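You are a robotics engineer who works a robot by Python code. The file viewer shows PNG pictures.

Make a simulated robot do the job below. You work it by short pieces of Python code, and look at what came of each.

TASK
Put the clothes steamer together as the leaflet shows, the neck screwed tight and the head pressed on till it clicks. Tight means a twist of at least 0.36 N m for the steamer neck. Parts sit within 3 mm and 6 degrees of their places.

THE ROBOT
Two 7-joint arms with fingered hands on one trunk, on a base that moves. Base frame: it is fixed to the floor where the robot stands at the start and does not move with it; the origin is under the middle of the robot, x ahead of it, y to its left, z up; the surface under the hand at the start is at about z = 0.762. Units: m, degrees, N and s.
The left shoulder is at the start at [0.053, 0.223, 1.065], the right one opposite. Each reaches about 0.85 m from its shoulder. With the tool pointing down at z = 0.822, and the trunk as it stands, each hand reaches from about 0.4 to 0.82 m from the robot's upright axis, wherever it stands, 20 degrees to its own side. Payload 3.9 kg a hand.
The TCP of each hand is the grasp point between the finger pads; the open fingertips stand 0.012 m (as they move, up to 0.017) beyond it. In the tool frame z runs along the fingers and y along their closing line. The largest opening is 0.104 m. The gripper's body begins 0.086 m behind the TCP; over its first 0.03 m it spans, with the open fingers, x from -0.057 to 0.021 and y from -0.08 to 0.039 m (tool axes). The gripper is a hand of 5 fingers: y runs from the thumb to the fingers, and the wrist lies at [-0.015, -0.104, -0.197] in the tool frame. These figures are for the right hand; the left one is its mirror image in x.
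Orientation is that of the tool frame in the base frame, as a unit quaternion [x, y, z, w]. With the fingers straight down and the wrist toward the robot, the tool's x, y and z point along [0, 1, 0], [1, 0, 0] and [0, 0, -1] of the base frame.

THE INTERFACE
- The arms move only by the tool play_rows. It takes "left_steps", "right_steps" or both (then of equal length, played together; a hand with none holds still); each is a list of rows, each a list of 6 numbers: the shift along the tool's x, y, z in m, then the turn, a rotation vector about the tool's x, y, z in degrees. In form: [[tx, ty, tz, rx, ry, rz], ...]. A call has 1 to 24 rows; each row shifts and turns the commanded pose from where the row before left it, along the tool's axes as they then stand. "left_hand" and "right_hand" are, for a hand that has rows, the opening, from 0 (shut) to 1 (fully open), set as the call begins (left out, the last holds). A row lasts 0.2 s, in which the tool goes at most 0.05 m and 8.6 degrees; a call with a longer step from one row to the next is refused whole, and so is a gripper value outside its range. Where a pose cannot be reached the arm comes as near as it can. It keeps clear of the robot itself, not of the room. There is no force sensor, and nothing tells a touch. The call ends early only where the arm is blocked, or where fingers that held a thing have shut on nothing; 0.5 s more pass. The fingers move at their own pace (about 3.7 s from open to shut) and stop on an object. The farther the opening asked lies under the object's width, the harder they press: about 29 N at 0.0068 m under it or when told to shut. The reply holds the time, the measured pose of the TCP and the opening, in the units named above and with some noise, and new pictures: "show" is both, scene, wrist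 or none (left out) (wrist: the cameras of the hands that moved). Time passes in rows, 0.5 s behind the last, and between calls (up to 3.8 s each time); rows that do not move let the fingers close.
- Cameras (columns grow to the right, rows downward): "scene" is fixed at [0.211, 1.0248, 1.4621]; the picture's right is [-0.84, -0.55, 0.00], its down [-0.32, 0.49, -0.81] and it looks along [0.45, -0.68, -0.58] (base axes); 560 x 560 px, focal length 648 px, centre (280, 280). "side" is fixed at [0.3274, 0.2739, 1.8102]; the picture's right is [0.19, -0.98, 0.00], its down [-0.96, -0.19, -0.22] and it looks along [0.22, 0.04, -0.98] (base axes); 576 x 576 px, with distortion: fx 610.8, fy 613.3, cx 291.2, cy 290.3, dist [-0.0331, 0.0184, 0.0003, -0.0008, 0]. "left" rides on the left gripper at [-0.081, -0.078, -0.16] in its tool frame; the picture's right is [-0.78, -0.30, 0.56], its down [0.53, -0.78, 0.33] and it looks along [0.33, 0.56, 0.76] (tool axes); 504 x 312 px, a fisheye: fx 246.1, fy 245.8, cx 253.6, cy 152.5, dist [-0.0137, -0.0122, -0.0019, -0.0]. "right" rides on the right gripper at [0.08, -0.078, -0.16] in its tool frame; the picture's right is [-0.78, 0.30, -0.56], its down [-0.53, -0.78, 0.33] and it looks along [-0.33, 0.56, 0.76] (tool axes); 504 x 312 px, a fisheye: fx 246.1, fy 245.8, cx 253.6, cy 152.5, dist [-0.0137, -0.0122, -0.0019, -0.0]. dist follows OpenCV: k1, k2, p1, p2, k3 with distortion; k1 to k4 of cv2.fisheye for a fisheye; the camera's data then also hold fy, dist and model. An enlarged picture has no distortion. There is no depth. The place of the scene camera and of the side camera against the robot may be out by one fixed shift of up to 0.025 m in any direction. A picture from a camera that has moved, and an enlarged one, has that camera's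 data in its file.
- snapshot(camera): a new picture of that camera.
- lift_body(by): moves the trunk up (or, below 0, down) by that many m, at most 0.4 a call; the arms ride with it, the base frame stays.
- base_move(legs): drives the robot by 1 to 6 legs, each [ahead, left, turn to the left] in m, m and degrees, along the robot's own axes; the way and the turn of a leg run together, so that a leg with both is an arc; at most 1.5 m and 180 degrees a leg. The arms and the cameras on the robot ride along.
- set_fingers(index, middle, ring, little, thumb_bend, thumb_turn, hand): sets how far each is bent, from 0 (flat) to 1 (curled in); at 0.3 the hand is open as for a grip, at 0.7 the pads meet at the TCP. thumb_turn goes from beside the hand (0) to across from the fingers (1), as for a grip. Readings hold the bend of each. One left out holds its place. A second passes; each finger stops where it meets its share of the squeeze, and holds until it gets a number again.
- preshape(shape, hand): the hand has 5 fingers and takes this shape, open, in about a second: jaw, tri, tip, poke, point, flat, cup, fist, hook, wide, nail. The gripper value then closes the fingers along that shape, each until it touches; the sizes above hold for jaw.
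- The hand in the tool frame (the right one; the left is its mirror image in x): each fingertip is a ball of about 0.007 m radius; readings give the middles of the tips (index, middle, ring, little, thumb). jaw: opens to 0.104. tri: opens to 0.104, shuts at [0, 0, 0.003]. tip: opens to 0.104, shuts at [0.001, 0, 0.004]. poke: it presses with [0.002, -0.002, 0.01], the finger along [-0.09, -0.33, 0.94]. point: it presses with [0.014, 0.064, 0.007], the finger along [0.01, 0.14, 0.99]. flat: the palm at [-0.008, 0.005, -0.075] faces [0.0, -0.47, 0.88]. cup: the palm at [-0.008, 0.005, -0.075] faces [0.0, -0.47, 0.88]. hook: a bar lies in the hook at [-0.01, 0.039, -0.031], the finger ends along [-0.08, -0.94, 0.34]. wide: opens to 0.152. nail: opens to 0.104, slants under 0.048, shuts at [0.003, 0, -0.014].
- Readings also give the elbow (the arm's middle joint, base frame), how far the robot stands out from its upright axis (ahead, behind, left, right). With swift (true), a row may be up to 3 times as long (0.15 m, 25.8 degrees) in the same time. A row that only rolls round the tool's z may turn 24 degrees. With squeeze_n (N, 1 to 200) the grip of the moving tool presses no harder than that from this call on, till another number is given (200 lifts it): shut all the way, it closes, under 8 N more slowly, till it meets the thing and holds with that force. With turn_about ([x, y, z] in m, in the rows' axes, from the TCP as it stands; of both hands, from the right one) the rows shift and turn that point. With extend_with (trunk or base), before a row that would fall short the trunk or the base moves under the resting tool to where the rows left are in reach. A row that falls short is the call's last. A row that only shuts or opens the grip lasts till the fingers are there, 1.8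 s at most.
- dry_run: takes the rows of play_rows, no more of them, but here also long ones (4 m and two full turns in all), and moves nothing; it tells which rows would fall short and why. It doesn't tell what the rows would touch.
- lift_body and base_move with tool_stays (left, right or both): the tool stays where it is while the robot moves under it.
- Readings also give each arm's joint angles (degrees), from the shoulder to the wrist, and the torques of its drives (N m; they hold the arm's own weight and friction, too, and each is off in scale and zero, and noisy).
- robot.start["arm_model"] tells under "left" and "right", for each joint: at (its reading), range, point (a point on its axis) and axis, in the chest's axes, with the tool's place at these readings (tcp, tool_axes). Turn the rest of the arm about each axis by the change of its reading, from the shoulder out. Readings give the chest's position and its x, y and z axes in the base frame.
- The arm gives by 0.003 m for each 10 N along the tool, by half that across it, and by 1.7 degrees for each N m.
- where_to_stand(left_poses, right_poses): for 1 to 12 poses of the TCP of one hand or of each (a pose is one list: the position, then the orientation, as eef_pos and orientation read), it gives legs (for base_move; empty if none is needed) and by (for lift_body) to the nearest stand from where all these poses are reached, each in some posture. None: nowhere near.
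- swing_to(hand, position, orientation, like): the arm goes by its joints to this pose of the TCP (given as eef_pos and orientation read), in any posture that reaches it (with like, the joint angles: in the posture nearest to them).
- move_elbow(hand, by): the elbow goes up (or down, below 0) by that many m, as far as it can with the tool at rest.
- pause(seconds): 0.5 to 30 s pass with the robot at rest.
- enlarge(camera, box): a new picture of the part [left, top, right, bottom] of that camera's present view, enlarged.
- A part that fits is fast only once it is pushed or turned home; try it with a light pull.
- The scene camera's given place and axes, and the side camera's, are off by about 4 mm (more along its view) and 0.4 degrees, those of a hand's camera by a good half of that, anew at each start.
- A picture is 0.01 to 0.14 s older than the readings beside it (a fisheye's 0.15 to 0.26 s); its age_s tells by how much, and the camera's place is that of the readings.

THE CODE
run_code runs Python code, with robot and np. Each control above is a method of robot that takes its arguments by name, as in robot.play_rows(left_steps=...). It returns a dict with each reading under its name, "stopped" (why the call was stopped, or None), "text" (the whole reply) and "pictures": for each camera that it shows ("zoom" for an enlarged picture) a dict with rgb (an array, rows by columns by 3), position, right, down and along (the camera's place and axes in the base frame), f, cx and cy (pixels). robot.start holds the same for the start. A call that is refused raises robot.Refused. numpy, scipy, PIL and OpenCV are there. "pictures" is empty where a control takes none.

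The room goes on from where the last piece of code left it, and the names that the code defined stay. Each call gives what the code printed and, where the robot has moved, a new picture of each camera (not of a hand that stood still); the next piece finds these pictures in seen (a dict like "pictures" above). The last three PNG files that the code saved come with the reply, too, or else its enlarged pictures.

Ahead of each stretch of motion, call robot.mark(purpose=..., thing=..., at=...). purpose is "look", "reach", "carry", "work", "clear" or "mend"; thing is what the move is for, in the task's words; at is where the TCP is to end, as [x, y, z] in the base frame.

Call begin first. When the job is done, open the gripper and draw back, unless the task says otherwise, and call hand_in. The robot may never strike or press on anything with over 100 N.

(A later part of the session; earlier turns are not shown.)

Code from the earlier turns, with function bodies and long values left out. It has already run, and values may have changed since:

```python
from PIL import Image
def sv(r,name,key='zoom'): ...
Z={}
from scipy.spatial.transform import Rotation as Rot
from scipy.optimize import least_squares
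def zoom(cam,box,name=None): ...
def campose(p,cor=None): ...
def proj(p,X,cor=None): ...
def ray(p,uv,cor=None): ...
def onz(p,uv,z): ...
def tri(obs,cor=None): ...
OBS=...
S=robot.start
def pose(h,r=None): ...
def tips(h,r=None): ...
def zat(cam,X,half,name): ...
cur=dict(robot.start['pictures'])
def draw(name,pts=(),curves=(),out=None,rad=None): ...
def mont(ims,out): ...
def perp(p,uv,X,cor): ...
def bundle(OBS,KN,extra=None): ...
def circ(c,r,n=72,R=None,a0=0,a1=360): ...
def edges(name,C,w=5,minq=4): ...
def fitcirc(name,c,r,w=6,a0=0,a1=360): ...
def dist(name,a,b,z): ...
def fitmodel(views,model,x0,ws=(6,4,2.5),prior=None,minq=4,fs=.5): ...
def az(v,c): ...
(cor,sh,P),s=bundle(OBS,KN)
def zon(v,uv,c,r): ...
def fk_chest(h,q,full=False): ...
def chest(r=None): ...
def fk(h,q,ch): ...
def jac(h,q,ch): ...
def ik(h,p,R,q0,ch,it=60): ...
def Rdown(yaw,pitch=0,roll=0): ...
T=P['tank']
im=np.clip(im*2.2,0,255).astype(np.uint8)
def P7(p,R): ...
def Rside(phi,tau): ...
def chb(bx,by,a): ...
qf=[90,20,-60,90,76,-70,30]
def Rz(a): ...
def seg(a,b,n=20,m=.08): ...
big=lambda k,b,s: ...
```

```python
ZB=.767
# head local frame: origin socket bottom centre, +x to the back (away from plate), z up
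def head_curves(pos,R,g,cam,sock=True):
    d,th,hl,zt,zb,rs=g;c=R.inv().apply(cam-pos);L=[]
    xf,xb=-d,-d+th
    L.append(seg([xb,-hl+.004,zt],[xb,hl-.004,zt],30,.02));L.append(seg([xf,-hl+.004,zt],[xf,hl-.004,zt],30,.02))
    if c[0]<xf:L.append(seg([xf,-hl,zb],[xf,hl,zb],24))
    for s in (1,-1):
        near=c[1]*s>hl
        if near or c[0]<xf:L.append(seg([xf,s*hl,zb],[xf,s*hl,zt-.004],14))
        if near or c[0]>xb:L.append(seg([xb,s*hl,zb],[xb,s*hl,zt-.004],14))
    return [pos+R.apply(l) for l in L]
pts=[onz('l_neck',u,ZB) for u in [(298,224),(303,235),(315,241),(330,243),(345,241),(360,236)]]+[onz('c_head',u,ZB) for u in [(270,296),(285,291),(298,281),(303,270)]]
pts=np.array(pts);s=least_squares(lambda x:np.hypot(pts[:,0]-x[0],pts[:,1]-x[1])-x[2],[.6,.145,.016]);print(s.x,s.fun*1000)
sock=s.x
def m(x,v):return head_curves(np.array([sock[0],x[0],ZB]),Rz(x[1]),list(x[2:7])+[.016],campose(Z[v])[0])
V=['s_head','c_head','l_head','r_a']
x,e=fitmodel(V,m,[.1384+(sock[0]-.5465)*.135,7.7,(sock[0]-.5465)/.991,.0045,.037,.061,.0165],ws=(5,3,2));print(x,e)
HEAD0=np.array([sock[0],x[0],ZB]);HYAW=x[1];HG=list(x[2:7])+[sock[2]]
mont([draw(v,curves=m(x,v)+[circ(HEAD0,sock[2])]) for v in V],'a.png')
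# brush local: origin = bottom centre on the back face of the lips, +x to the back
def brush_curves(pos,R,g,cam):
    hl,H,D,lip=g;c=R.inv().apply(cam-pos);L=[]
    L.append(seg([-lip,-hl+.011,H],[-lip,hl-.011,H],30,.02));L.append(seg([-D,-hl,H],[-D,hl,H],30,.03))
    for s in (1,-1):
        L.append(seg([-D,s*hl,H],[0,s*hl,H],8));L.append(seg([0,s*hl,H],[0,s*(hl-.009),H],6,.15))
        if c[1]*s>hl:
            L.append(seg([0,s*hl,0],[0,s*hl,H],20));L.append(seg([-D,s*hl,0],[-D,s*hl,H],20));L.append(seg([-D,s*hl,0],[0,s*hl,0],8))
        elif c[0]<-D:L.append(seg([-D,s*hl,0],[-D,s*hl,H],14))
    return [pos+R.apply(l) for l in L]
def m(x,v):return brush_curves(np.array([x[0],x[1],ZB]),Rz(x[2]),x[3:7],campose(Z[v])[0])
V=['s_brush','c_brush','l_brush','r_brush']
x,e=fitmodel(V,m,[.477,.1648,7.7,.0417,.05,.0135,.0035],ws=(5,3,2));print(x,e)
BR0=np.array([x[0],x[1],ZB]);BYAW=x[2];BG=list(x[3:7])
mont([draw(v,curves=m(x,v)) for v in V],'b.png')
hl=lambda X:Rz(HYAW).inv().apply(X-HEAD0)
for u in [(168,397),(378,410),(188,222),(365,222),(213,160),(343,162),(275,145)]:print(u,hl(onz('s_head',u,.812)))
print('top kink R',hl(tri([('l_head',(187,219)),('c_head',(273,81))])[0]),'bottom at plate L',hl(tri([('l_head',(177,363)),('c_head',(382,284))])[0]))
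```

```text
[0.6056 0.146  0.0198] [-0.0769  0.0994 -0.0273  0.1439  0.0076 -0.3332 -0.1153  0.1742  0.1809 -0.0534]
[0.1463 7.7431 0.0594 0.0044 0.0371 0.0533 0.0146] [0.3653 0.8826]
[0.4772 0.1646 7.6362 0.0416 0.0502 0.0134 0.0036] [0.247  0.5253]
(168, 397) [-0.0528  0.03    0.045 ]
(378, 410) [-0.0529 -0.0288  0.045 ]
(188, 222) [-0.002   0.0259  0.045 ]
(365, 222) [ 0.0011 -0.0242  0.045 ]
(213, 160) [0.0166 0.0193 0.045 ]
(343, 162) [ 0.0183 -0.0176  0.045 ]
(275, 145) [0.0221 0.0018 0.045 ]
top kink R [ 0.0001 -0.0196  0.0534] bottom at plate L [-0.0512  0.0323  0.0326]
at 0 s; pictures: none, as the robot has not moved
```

View /workdir/runs/start0/a.png

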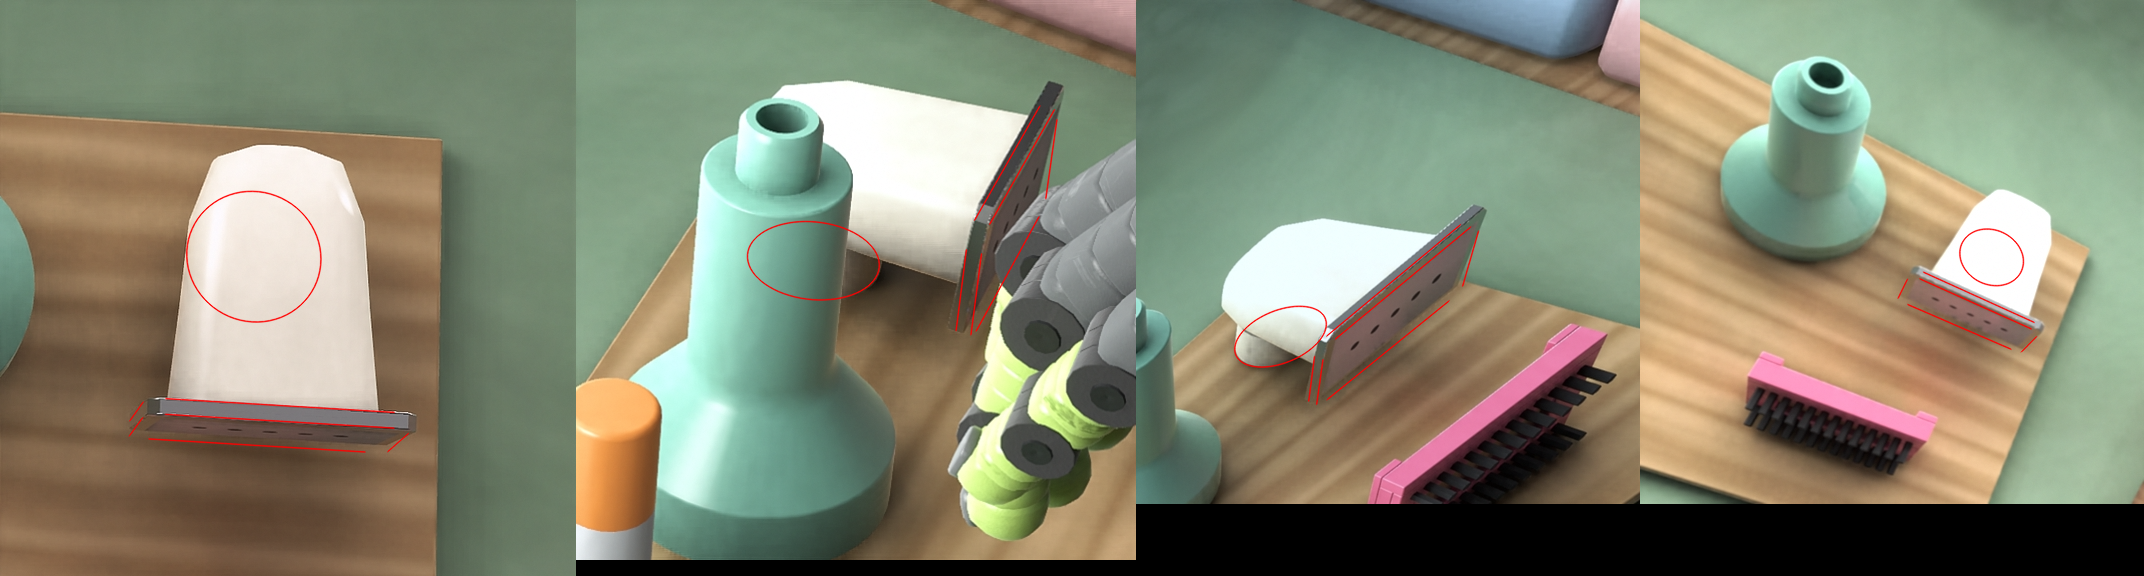

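View /workdir/runs/start0/b.png

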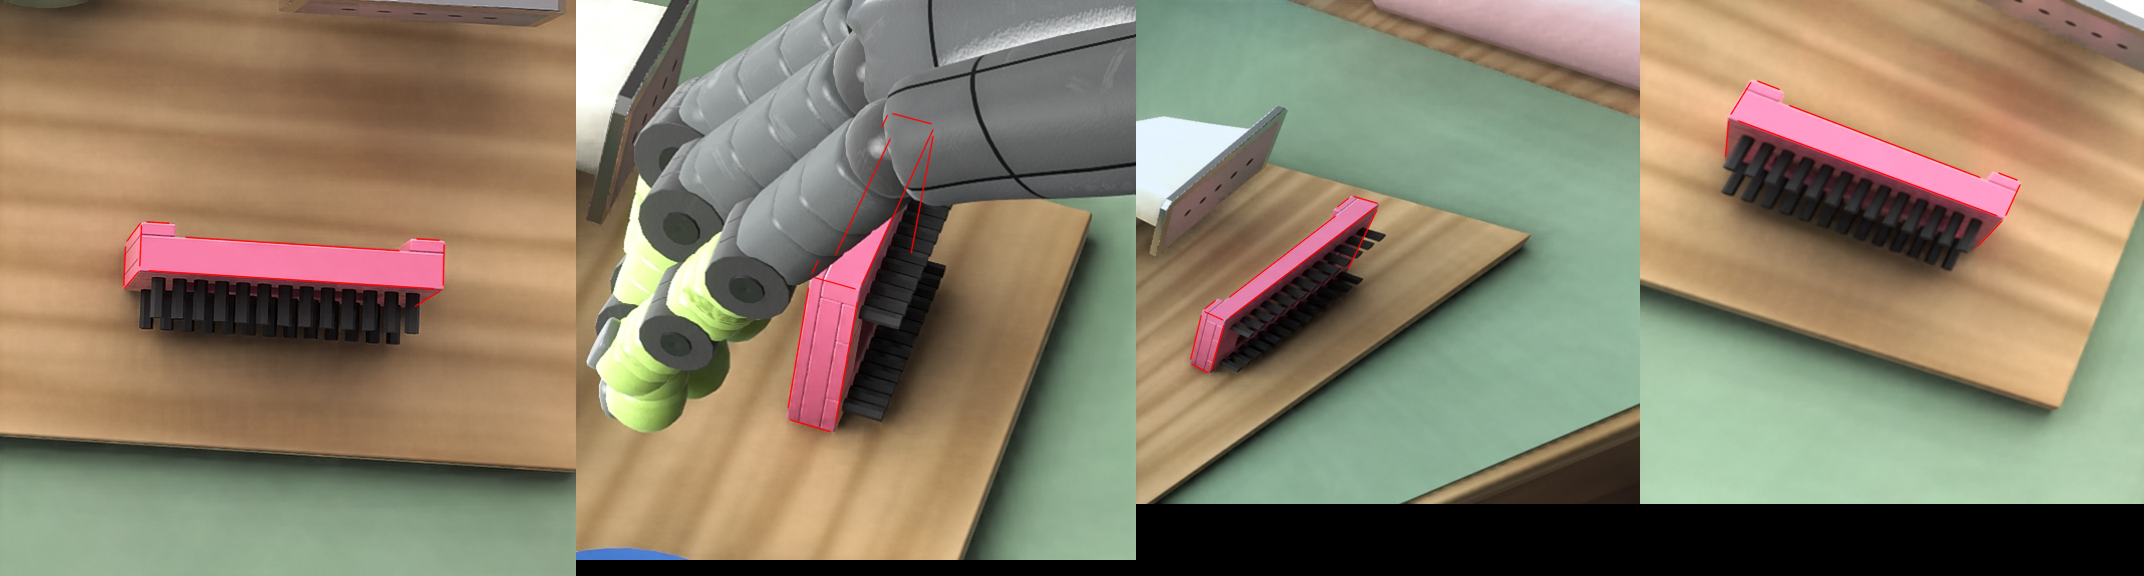

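```python
def m(x,v):return head_curves(np.array([sock[0],x[0],ZB]),Rz(x[1]),list(x[2:7])+[.02],campose(Z[v])[0])
V=['s_head','c_head','l_head','r_a']
x0=[.1463,7.7,.0596,.005,.0365,.0602,.0155]
x,e=fitmodel(V,m,x0,ws=(2.5,2,2),prior=[.001,1,.001,.001,.001,.0005,.0005]);print(x,e)
HEAD0=np.array([sock[0],x[0],ZB]);HYAW=x[1];HG=list(x[2:7])+[sock[2]]
mont([draw(v,curves=m(x,v)+[circ(HEAD0,sock[2])]) for v in V[:3]],'h1.png')
TPROF=[(.0295,.8678),(.046,.8475),(.0595,.795),(.0595,.768)]
mont([draw(v,curves=[circ([T[0],T[1],z],r) for r,z in TPROF]) for v in ['s_tank','c_tank','l_tank']],'h2.png')
mx=tri([('s_tank',(172,455)),('c_tank',(408,413)),('l_tank',(258,402))]);print(mx,np.degrees(np.arctan2(mx[0][1]-T[1],mx[0][0]-T[0])))
ft=onz('c_tank',(257,532),.762);print(ft,np.degrees(np.arctan2(ft[1]-T[1],ft[0]-T[0])))
```

```text
[0.1465 7.9742 0.0595 0.0047 0.0372 0.0589 0.0145] [0.4832 1.0479]
(array([0.5136, 0.5501, 0.7985]), array([0.6493, 0.1238, 0.7312])) 161.47812364471866
[0.5425 0.5834 0.762 ] 117.57511599610196
at 0 s; pictures: h1.png, h2.png
```

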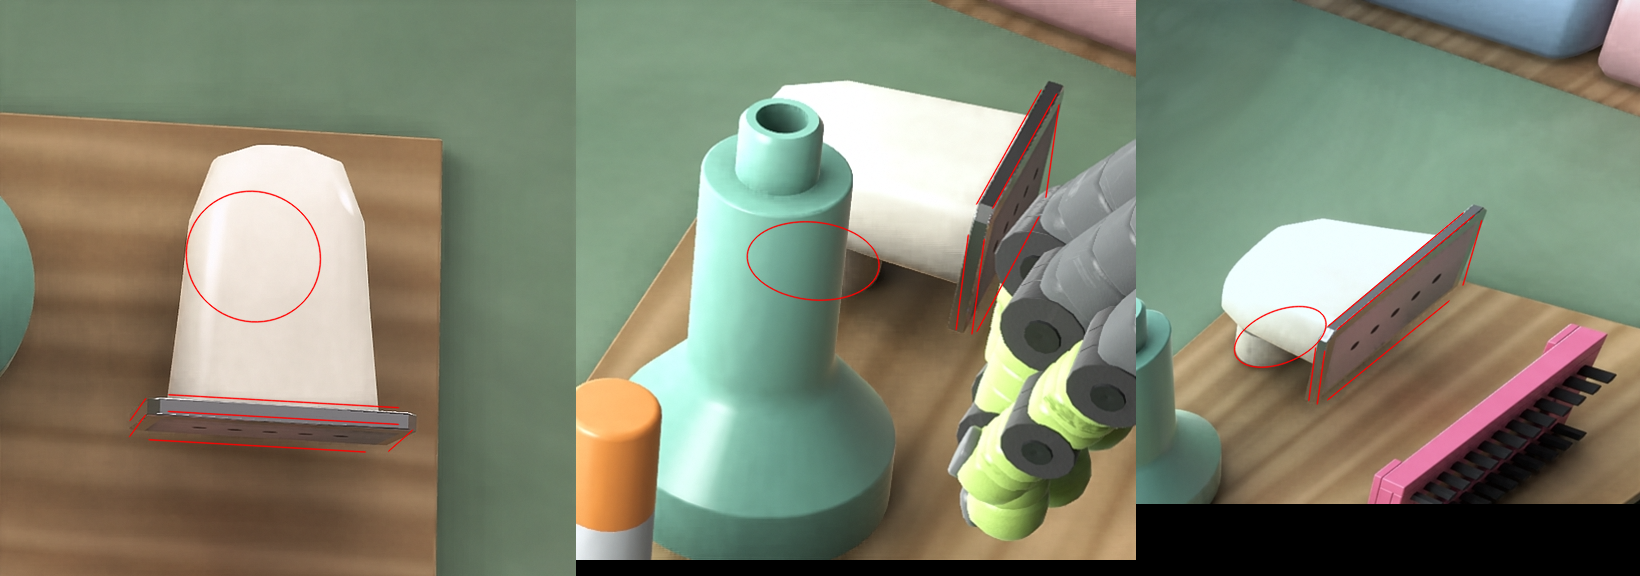

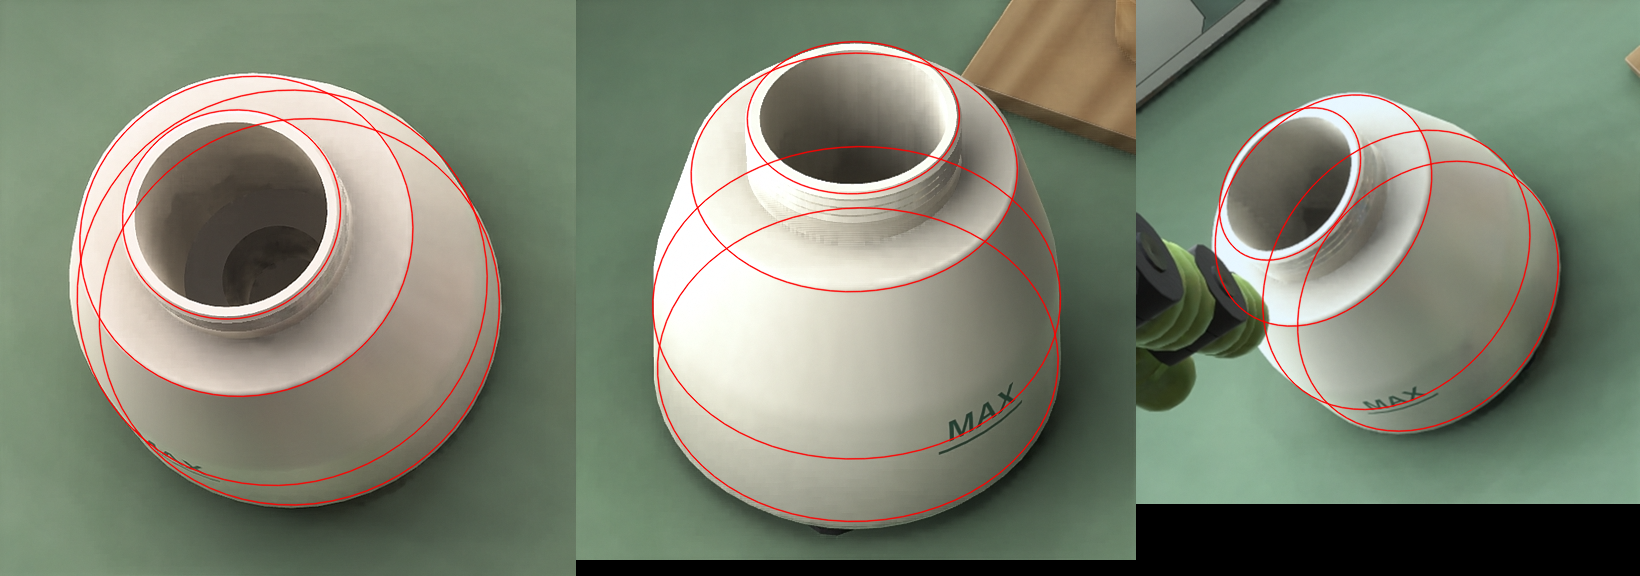

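```python
def RH(yaw,pitch=0,roll=0):return Rot.from_euler('ZYX',[yaw,pitch,roll],degrees=True)
def m(x,v):
    R=RH(x[2],x[3]);pos=np.array([x[0],x[1],ZB+abs(np.sin(np.radians(x[3])))*x[9]]);cam=campose(Z[v])[0]
    L=head_curves(pos,R,list(x[4:10]),cam)
    if v in('l_head','l_neck'):L.append(circ(pos,x[9],30,R,60,165))
    if v=='c_head':L.append(circ(pos,x[9],12,R,140,195))
    return L
V=['s_head','c_head','l_head','r_a','l_neck']
x0=[.6056,.1463,7.7,-3.5,.057,.005,.0365,.0635,.0185,.0198]
x,e=fitmodel(V,m,x0,ws=(5,3,2,2),prior=[.003,.003,1,2,.003,.001,.001,.002,.002,.001]);print(x,e)
HR0=RH(x[2],x[3]);HEAD0=np.array([x[0],x[1],ZB+abs(np.sin(np.radians(x[3])))*x[9]]);HYAW=x[2];HPITCH=x[3];HG=list(x[4:10])
mont([draw(v,curves=m(x,v)) for v in V[:3]],'h1.png')
hl=lambda X:HR0.inv().apply(X-HEAD0)
for u in [(168,397),(378,410),(188,222),(365,222),(213,160),(343,162),(275,145)]:print(u,hl(onz('s_head',u,.81)))
print('top kink R',hl(tri([('l_head',(187,219)),('c_head',(273,81))])[0]),'bottom at plate L',hl(tri([('l_head',(177,363)),('c_head',(382,284))])[0]),'hole',hl(P['hole']))
```

```text
Traceback (most recent call last):
  File "code21", line 11, in <module>
    x,e=fitmodel(V,m,x0,ws=(5,3,2,2),prior=[.003,.003,1,2,.003,.001,.001,.002,.002,.001]);print(x,e)
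        ~~~~~~~~^^^^^^^^^^^^^^^^^^^^^^^^^^^^^^^^^^^^^^^^^^^^^^^^^^^^^^^^^^^^^^^^^^^^^^^^^
  File "code14", line 16, in fitmodel
    s=least_squares(f,x,loss='cauchy',f_scale=fs,x_scale='jac');x=s.x
  File "code14", line 13, in f
    r=[((proj(Z[v],M[v][j][i])-u)*n).sum(1) for v,j,i,u,n in D]
                   ~~~~~~~^^^
IndexError: index 14 is out of bounds for axis 0 with size 14
at 0 s; pictures: none, as the robot has not moved
```

```python
def head_curves(pos,R,g,c):
    d,th,hl,zt,zb,rs=g;L=[]
    xf,xb=-d,-d+th
    if c[2]>zt or c[0]>xb:L.append(seg([xb,-hl+.004,zt],[xb,hl-.004,zt],30,.02))
    if c[2]>zt or c[0]<xf:L.append(seg([xf,-hl+.004,zt],[xf,hl-.004,zt],30,.02))
    if c[0]<xf:L.append(seg([xf,-hl,zb],[xf,hl,zb],24))
    for s in (1,-1):
        near=c[1]*s>hl
        if near or c[0]<xf:L.append(seg([xf,s*hl,zb],[xf,s*hl,zt-.004],14))
        if near or c[0]>xb:L.append(seg([xb,s*hl,zb],[xb,s*hl,zt-.004],14))
    return [pos+R.apply(l) for l in L]
def camloc(v,pos,R):return R.inv().apply(campose(Z[v])[0]-pos)
CL={v:camloc(v,HEAD0,RH(7.7,-3.5)) for v in V}
def m(x,v):
    R=RH(x[2],x[3]);pos=np.array([x[0],x[1],ZB+abs(np.sin(np.radians(x[3])))*x[9]])
    L=head_curves(pos,R,list(x[4:10]),CL[v])
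    if v in('l_head','l_neck'):L.append(circ(pos,x[9],30,R,60,165))
    if v=='c_head':L.append(circ(pos,x[9],12,R,140,195))
    return L
x,e=fitmodel(V,m,x0,ws=(5,3,2,2),prior=[.003,.003,1,2,.003,.001,.001,.002,.002,.001]);print(x,e)
HR0=RH(x[2],x[3]);HEAD0=np.array([x[0],x[1],ZB+abs(np.sin(np.radians(x[3])))*x[9]]);HYAW=x[2];HPITCH=x[3];HG=list(x[4:10])
mont([draw(v,curves=m(x,v)) for v in V[:3]],'h1.png')
hl=lambda X:HR0.inv().apply(X-HEAD0)
for u in [(168,397),(378,410),(188,222),(365,222),(213,160),(343,162),(275,145)]:print(u,hl(onz('s_head',u,.81)))
print('top kink R',hl(tri([('l_head',(187,219)),('c_head',(273,81))])[0]),'bottom at plate L',hl(tri([('l_head',(177,363)),('c_head',(382,284))])[0]),'hole',hl(P['hole']))
```

```text
[ 0.6052  0.1465  7.9875 -5.1163  0.055   0.0047  0.0374  0.0643  0.0206  0.0202] [0.2664 0.7545]
(168, 397) [-0.048   0.0298  0.0457]
(378, 410) [-0.0484 -0.0292  0.0457]
(188, 222) [0.0027 0.0254 0.0411]
(365, 222) [ 0.0055 -0.0248  0.0409]
(213, 160) [0.0212 0.0187 0.0395]
(343, 162) [ 0.0227 -0.0183  0.0393]
(275, 145) [0.0266 0.0012 0.039 ]
top kink R [ 0.005  -0.0198  0.0513] bottom at plate L [-0.0478  0.0323  0.0352] hole [-0.0558  0.0001  0.0408]
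at 0 s; pictures: h1.png
```

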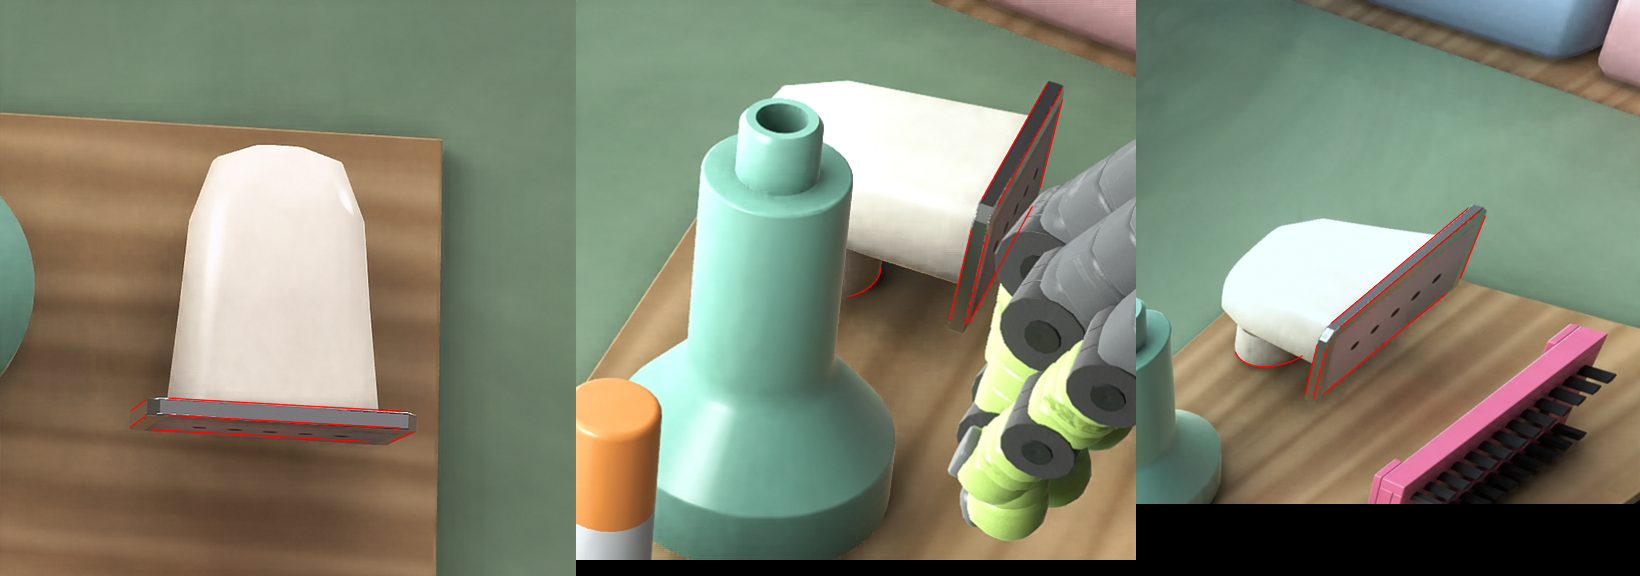

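```python
from scipy.spatial.transform import Slerp
from scipy.interpolate import CubicSpline
CMD={h:pose(h) for h in ['left','right']}
LOG=[]
def upd(r,pr=True,hs=('left','right')):
    global S
    S=r;LOG.append(r)
    if r['stopped']:print('STOPPED',r['stopped'])
    extra=[l for l in r['text'].split('\n') if l.split(':')[0] not in r]
    if extra:print(extra)
    if pr:
        for h in hs:
            p,R=pose(h,r)
            print(h,'t',r['time_s'],p,'err mm',((p-CMD[h][0])*1000).round(1),'deg',np.degrees((R*CMD[h][1].inv()).as_rotvec()).round(2),'gap',r[h+'_finger_gap'],'bend',r[h+'_bend'],'\n   q',r[h+'_joint angles'],'tq',r[h+'_joint torques'])
    return r
def torows(start,poses):
    p,R=start;rows=[]
    for p2,R2 in poses:
        rows.append([float(v) for v in np.r_[R.inv().apply(p2-p),np.degrees((R.inv()*R2).as_rotvec())]]);p,R=p2,R2
    return rows
def ease(n,k=.7):
    s=np.linspace(0,1,n+1)[1:];return (1-k)*s+k*(3*s*s-2*s**3)
def path(start,p1,R1,n,via=(),k=.7,rot=(0,1)):
    """Bezier through control points, eased by arc length"""
    C=np.array([start[0]]+[np.array(v,float) for v in via]+[np.array(p1,float)])
    from scipy.special import comb
    u=np.linspace(0,1,400);d=len(C)-1
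    B=sum(comb(d,i)*(u**i*(1-u)**(d-i))[:,None]*C[i] for i in range(d+1))
    L=np.r_[0,np.cumsum(np.linalg.norm(np.diff(B,axis=0),axis=1)+1e-12)];L/=L[-1]
    s=ease(n,k);sl=Slerp([0,1],Rot.concatenate([start[1],R1]))
    tt=np.clip((np.linspace(0,1,n+1)[1:]-rot[0])/(rot[1]-rot[0]),0,1);sr=.6*tt+.4*(3*tt**2-2*tt**3)
    return [(np.array([np.interp(a,L,B[:,j]) for j in range(3)]),sl(min(1,b))) for a,b in zip(s,sr)]
def play(left=None,right=None,lh=None,rh=None,pr=True,**kw):
    P_={h:list(v) for h,v in (('left',left),('right',right)) if v is not None}
    n=max(len(v) for v in P_.values())
    for h in P_:P_[h]+=[P_[h][-1]]*(n-len(P_[h]))
    for i in range(0,n,24):
        a={h+'_steps':torows(CMD[h],v[i:i+24]) for h,v in P_.items()}
        if i==0:
            if lh is not None:a['left_hand']=float(lh)
            if rh is not None:a['right_hand']=float(rh)
        r=robot.play_rows(**a,**kw)
        for h,v in P_.items():CMD[h]=v[i:i+24][-1]
        upd(r,pr,tuple(P_))
        if r['stopped']:break
    return r
def dry(left=None,right=None):
    a={h+'_steps':torows(CMD[h],v) for h,v in (('left',left),('right',right)) if v is not None}
    print(robot.dry_run(**a)['text'])
def mark(purpose,thing,at):robot.mark(purpose=purpose,thing=thing,at=[float(v) for v in at])
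ch=chb(.04,.34,20);qa=np.array(S['right_joint angles'])
for tgt,y in [([.561,.359,.97],50),([.561,.359,1.0],80),([.561,.359,1.05],20)]:
    qb,e,_=ik('right',np.array(tgt),Rdown(y),[100,30,-75,100,70,-70,30],ch)
    pa=fk('right',qa,ch)[0];pb=np.array(tgt);print(qb.round(),pa)
    for s in np.linspace(0,1,7)[1:-1]:
        p=fk('right',qa+(qb-qa)*s,ch)[0];u=np.clip((p-pa)@(pb-pa)/((pb-pa)@(pb-pa)),0,1);print('  ',p,round(np.linalg.norm(p-pa-u*(pb-pa)),3))
r=robot.snapshot(camera='side');print(r.keys(),r['text'])
```

```text
[101.  53. -74. 114.  80. -75.  33.] [0.4243 0.5435 1.0729]
   [0.3154 0.5792 1.0796] 0.115
   [0.2775 0.5961 1.1918] 0.196
   [0.38   0.5947 1.2905] 0.228
   [0.5427 0.5576 1.2588] 0.221
   [0.6228 0.4747 1.1109] 0.159
[101.  51. -68. 102. 101. -76.  -7.] [0.4243 0.5435 1.0729]
   [0.3086 0.5775 1.0897] 0.122
   [0.2814 0.5939 1.2278] 0.217
   [0.4166 0.587  1.3393] 0.27
   [0.6005 0.5424 1.29  ] 0.277
   [0.6609 0.4622 1.1226] 0.179
[123.  45. -85. 111.  80. -89.  66.] [0.4243 0.5435 1.0729]
   [0.3097 0.5922 1.0904] 0.126
   [0.2672 0.6188 1.2091] 0.221
   [0.3638 0.6223 1.3141] 0.261
   [0.5206 0.5809 1.2968] 0.247
   [0.6046 0.4868 1.1725] 0.159
dict_keys(['stopped', 'text', 'taken', 'pictures']) taken
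at 0 s; pictures: none, as the robot has not moved
```

```python
th=np.radians(20);Vm=np.array([[np.sin(th),-(1-np.cos(th))],[1-np.cos(th),np.sin(th)]])/th
a,l=np.linalg.solve(Vm,[.04,.34]);print(a,l)
F=P['filt']
mark('reach','filter',[F[0],F[1],.863])
r=robot.base_move(legs=[[float(a),float(l),20.]]);print(r['text']);S=r;LOG.append(r)
CMD={h:pose(h) for h in ['left','right']}
```

```text
0.09893421079213685 0.32955932089882495
time_s: 3.1
left_eef_pos: [0.1871, 0.9219, 1.0402]
left_orientation: [0.575, 0.818, -0.001, 0.0]
left_finger_gap: 0.1039
left_shape: jaw
left_bend: [0.3, 0.3, 0.3, 0.3, 0.3, 0.97]
left_fingertips: [[-0.0058, 0.0571, 0.0031], [0.0108, 0.0586, 0.0039], [0.0274, 0.0599, 0.0], [0.0422, 0.057, -0.0189], [-0.0004, -0.0594, 0.0027]]
left_joint angles: [10.7, 73.4, 52.4, 112.5, 83.3, -110.1, 9.6]
left_joint torques: [3.89, 15.84, 5.09, -2.3, -0.23, 0.48, 0.03]
left_elbow: [-0.0809, 0.8689, 0.9891]
right_eef_pos: [0.4249, 0.5425, 1.0732]
right_orientation: [0.574, 0.819, -0.001, 0.0]
right_finger_gap: 0.1039
right_shape: jaw
right_bend: [0.3, 0.3, 0.3, 0.3, 0.3, 0.97]
right_fingertips: [[0.0056, 0.059, 0.0024], [-0.0108, 0.0593, 0.0041], [-0.0283, 0.0583, -0.0001], [-0.0428, 0.0577, -0.0185], [0.0001, -0.0593, 0.0022]]
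right_joint angles: [119.1, 7.1, -72.4, 100.2, -104.0, 107.6, -91.6]
right_joint torques: [14.45, 1.72, 6.84, -1.92, -0.83, 0.01, -0.06]
right_elbow: [0.4564, 0.2303, 1.1816]
trunk travel left (down, up): [-0.187, 0.204]
robot x, y, heading: [0.0375, 0.3375, 20.0]
stands out: [0.508, 0.42, 0.605, 0.303]
chest position: [0.0514, 0.3437, 1.0698]
chest axes: [[0.9295, 0.3372, -0.1494], [-0.3413, 0.9399, -0.0022], [0.1397, 0.0531, 0.9888]]
at 3 s; pictures: scene, right, left, side
```

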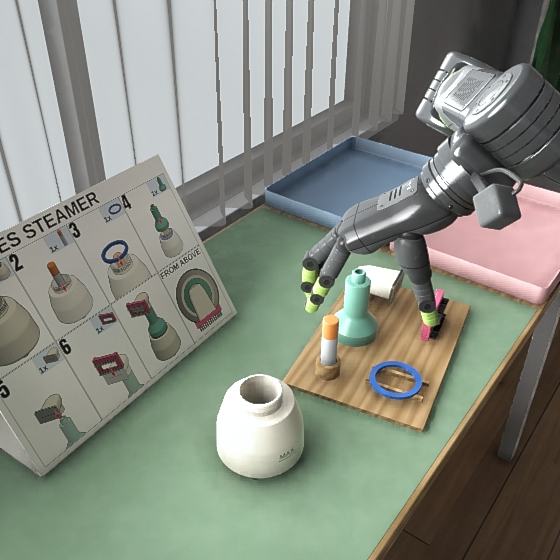

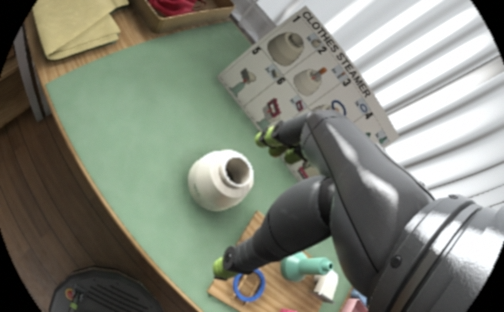

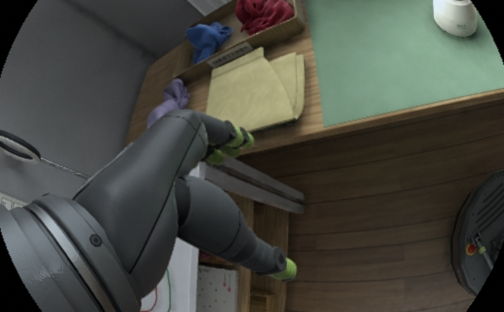

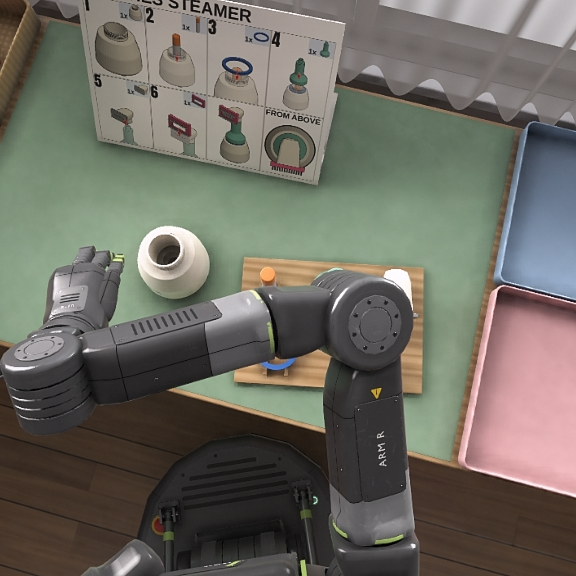

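```python
cur.update(seen)
zat('right',T,32,'r_tank2');zat('right',P['ring'],26,'r_ring2');TR2=tips('right');zat('scene',TR2[4],47,'c_th2');zat('scene',TR2[0],47,'c_ix2')
x,e,uv=fitcirc('r_tank2',T,.026,w=10);print(x,T,uv)
mont([draw('r_tank2',curves=[circ(T,.026)]),draw('r_ring2',curves=[circ(P['ring'],.039)]),draw('c_th2',TR2,rad=.007),draw('c_ix2',TR2,rad=.007)],'k1.png')
ch=chest();qa=np.array(S['right_joint angles']);pa=fk('right',qa,ch)[0]
out=[]
for y in (30,45,60,75):
  for z in (.93,.96):
    for seed in ([100,30,-75,100,70,-70,30],[70,30,-50,100,70,-90,30],[110,60,-100,100,70,-60,30],[130,60,-125,100,60,-60,30]):
        pb=np.array([F[0],F[1],z]);qb,e,pts=ik('right',pb,Rdown(y),seed,ch)
        dv=[]
        for s in np.linspace(0,1,21):
            p=fk('right',qa+(qb-qa)*s,ch)[0];u=np.clip((p-pa)@(pb-pa)/((pb-pa)@(pb-pa)),0,1);dv.append(np.linalg.norm(p-pa-u*(pb-pa)))
        out.append((round(max(dv),3),y,z,qb.round(),pts[3][0].round(2)))
for o in sorted(out,key=lambda o:o[0])[:12]:print(o)
dry(right=[(np.array([.58,.14,.9]),Rdown(98))])
```

```text
[0.5709 0.531  0.0269] [0.5697 0.5313 0.8678] [258.3643 246.4294]
(np.float64(0.169), 45, 0.93, array([115.,  54., -98., 117.,  76., -62.,  44.]), array([ 0.44, -0.02,  1.12]))
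(np.float64(0.172), 60, 0.93, array([114.,  55., -97., 113.,  88., -56.,  21.]), array([ 0.44, -0.03,  1.12]))
(np.float64(0.175), 30, 0.93, array([116.,  51., -99., 120.,  69., -71.,  64.]), array([ 0.45, -0.01,  1.13]))
(np.float64(0.18), 45, 0.93, array([108.,  54., -90., 117.,  75., -66.,  43.]), array([ 0.44, -0.02,  1.1 ]))
(np.float64(0.183), 30, 0.93, array([110.,  51., -92., 120.,  68., -74.,  63.]), array([ 0.45, -0.01,  1.11]))
(np.float64(0.183), 60, 0.93, array([107.,  55., -89., 113.,  85., -61.,  21.]), array([ 0.44, -0.03,  1.09]))
(np.float64(0.185), 45, 0.96, array([118.,  53., -97., 116.,  81., -65.,  42.]), array([ 0.44, -0.02,  1.13]))
(np.float64(0.189), 30, 0.96, array([120.,  50., -97., 118.,  74., -72.,  62.]), array([ 0.44, -0.01,  1.14]))
(np.float64(0.19), 60, 0.96, array([117.,  55., -96., 112.,  92., -59.,  20.]), array([ 0.44, -0.03,  1.13]))
(np.float64(0.195), 75, 0.93, array([112.,  55., -96., 108., 101., -55.,  -3.]), array([ 0.44, -0.03,  1.11]))
(np.float64(0.197), 45, 0.96, array([112.,  53., -89., 116.,  79., -69.,  41.]), array([ 0.44, -0.02,  1.11]))
(np.float64(0.198), 30, 0.96, array([114.,  50., -91., 118.,  72., -76.,  61.]), array([ 0.45, -0.01,  1.12]))
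right hand would fall short: row 1 (row 1: joint 7 at its end (1 is at the shoulder); short by 0.173 m and 31.0 degrees; another posture of the arm reaches the last pose; with extend_with the robot looks for a place from which the rows are in reach)
right fingertips at the last pose, as now bent (base frame): [[0.565, 0.195, 0.897], [0.581, 0.199, 0.896], [0.598, 0.201, 0.9], [0.613, 0.201, 0.919], [0.587, 0.08, 0.898]]
at 3 s; pictures: scene, side
```

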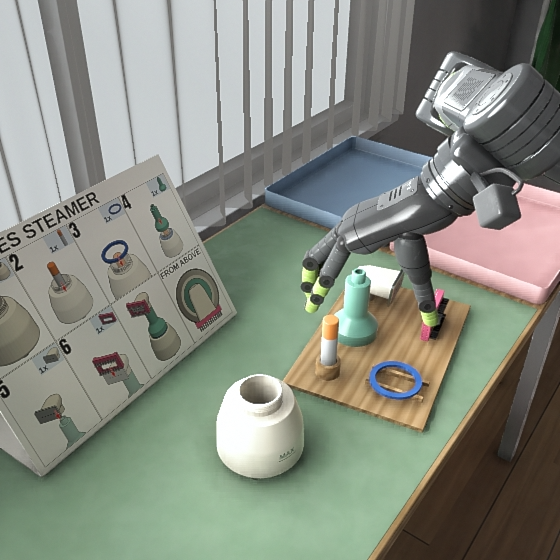

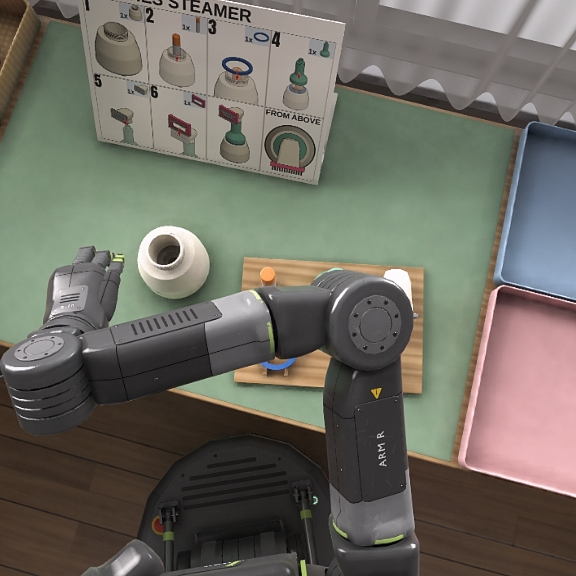

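```python
RF=Rdown(50)
GF=np.array([F[0],F[1],.863])-RF.apply([-.002,0,0])
pb=GF+[0,0,.08];qb,e,_=ik('right',pb,RF,[115,54,-98,117,76,-62,44],ch);print(qb)
mark('reach','filter',GF)
try:
    r=robot.swing_to(hand='right',position=[float(v) for v in pb],orientation=[float(v) for v in RF.as_quat()],like=[float(v) for v in qb])
    CMD['right']=(pb,RF);upd(r)
    r=robot.preshape(shape='tri',hand='right');upd(r,hs=('right',));print(r['right_fingertips'])
except robot.Refused as ex: print('refused',ex)
```

```text
[110.5377  54.226  -90.2018 115.7803  79.7836 -64.4594  35.7746]
left t 8.6 [0.1869 0.9221 1.0402] err mm [-0.2  0.2  0. ] deg [0. 0. 0.] gap 0.1039 bend [0.3, 0.3, 0.3, 0.3, 0.3, 0.97] 
   q [10.6, 73.1, 52.4, 112.3, 83.0, -110.1, 9.2] tq [3.55, 15.15, 5.02, -2.28, -0.25, 0.56, -0.12]
right t 8.6 [0.5585 0.3608 0.9443] err mm [-0.8  0.9  1.3] deg [-0.15 -0.07  0.01] gap 0.104 bend [0.3, 0.3, 0.3, 0.3, 0.3, 0.97] 
   q [107.0, 54.2, -85.9, 116.1, 78.5, -66.8, 35.6] tq [12.94, -0.55, 7.49, -1.14, -0.62, 0.81, -0.02]
right t 9.5 [0.5589 0.3606 0.944 ] err mm [-0.4  0.7  1. ] deg [-0.15 -0.07  0.01] gap 0.1023 bend [0.31, 0.3, 0.92, 0.92, 0.3, 0.97] 
   q [106.9, 54.3, -85.9, 116.0, 78.5, -66.8, 35.5] tq [14.02, -0.9, 7.85, -0.62, -0.49, 0.72, -0.01]
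[[0.0079, 0.0584, 0.0029], [-0.0085, 0.0588, 0.0036], [-0.0257, -0.0084, -0.0489], [-0.036, -0.0087, -0.0552], [0.0001, -0.0593, 0.0022]]
at 10 s; pictures: scene, right, side
```

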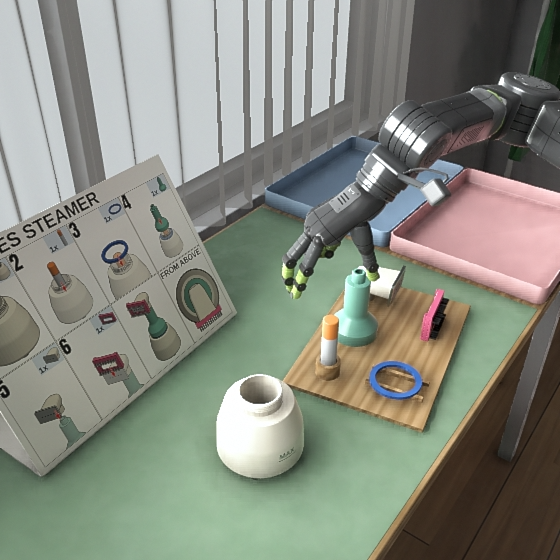

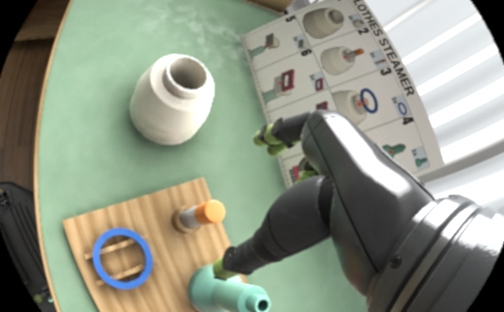

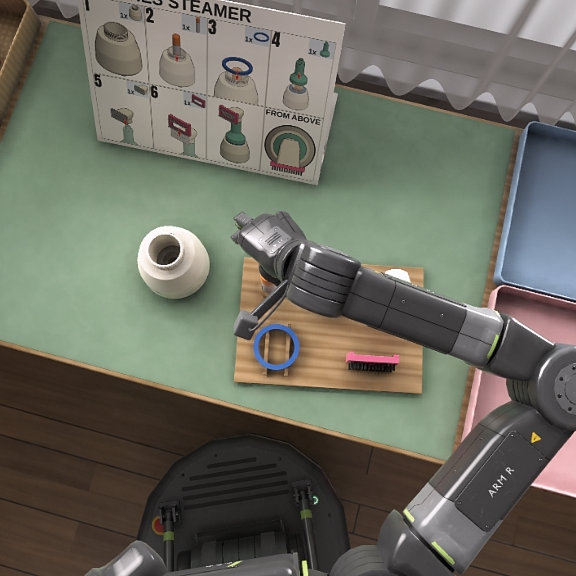

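```python
cur.update(seen)
zat('right',T,40,'r_tank3');zat('right',P['ring'],45,'r_ring3');zat('right',F,32,'r_filt3');zat('right',P['neck'],26,'r_neck3')
x,e,uv=fitcirc('r_tank3',T,.026,w=10);print(x,T);OBS['tank'].append(('r_tank3',uv))
x,e,uv=fitcirc('r_neck3',P['neck'],.007,w=14);print(x,P['neck']);nuv=uv
v='r_ring3';a=az(v,P['ring']);zr=P['ring'][2]
m=lambda x,v:[circ([x[0],x[1],zr],x[2],50,None,a+90,a+270),circ([x[0],x[1],zr],x[3],50,None,a-90,a+90)]
x,e=fitmodel([v],m,[.4615,.3263,.039,.0307],ws=(8,5,3,2));print(x,P['ring']);OBS['ring'].append((v,proj(Z[v],np.array([x[0],x[1],zr]))))
mont([draw('r_tank3',curves=[circ(T,.026)]),draw('r_neck3',curves=[circ(P['neck'],.007)]),draw('r_filt3',curves=[circ(F,.0115),circ(F-[0,0,.0297],.012)])],'k1.png')
```

```text
[0.5716 0.5315 0.0275] [0.5697 0.5313 0.8678]
[0.5735 0.2478 0.0061] [0.5732 0.2483 0.89  ]
[0.4639 0.3246 0.0395 0.0308] [0.4615 0.3263 0.7803]
at 10 s; pictures: k1.png
```

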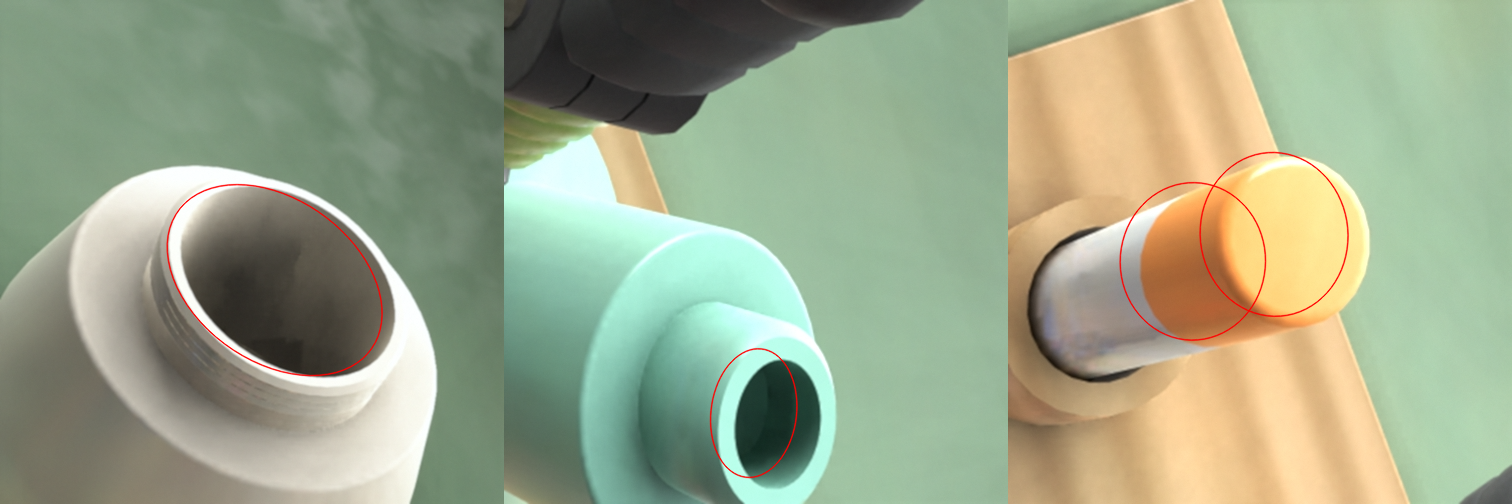

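```python
OBS['tank']=OBS['tank'][:4]
x,e,uv=fitcirc('r_tank3',onz('r_tank3',(289,282),T[2]),.026,w=6);print(x,T);OBS['tank'].append(('r_tank3',uv))
x,e,uv=fitcirc('r_neck3',onz('r_neck3',(274,424),.89),.007,w=6);print(x,P['neck']);OBS['neck'].append(('r_neck3',uv))
OBS['filt'].append(('r_filt3',(287,237)));print(onz('r_filt3',(287,237),F[2]),F)
TR3=tips('right');zat('scene',TR3[4],47,'c_th3');zat('scene',TR3[0],47,'c_ix3');zat('side',TR3[0],48,'s_ix3');zat('right',TR3[4],30,'r_th3');zat('right',TR3[0],30,'r_ix3')
mont([draw(k,TR3,rad=.007) for k in ['c_th3','c_ix3','s_ix3']],'k1.png')
mont([draw('r_tank2',curves=[circ(T,.026)]),draw('c_th2',TR2,rad=.007),draw('c_ix2',TR2,rad=.007)],'k2.png')
for k in ['r_a','r_tank2','r_tank3']:print(Z[k]['position'])
for r_ in [robot.start,LOG[0],S]:
    p,R=pose('right',r_);print(p+R.apply([.08,-.078,-.16]))
```

```text
[0.5731 0.5313 0.0261] [0.5697 0.5313 0.8678]
[0.5763 0.2454 0.0071] [0.5732 0.2483 0.89  ]
[0.5636 0.3574 0.8728] [0.5609 0.3586 0.8728]
[0.3545 0.1449 1.2307]
[0.3235 0.5928 1.2319]
[0.4471 0.3539 1.1021]
[0.3546 0.1427 1.2322]
[0.3245 0.5913 1.2332]
[0.4473 0.3527 1.1039]
at 10 s; pictures: k1.png, k2.png
```

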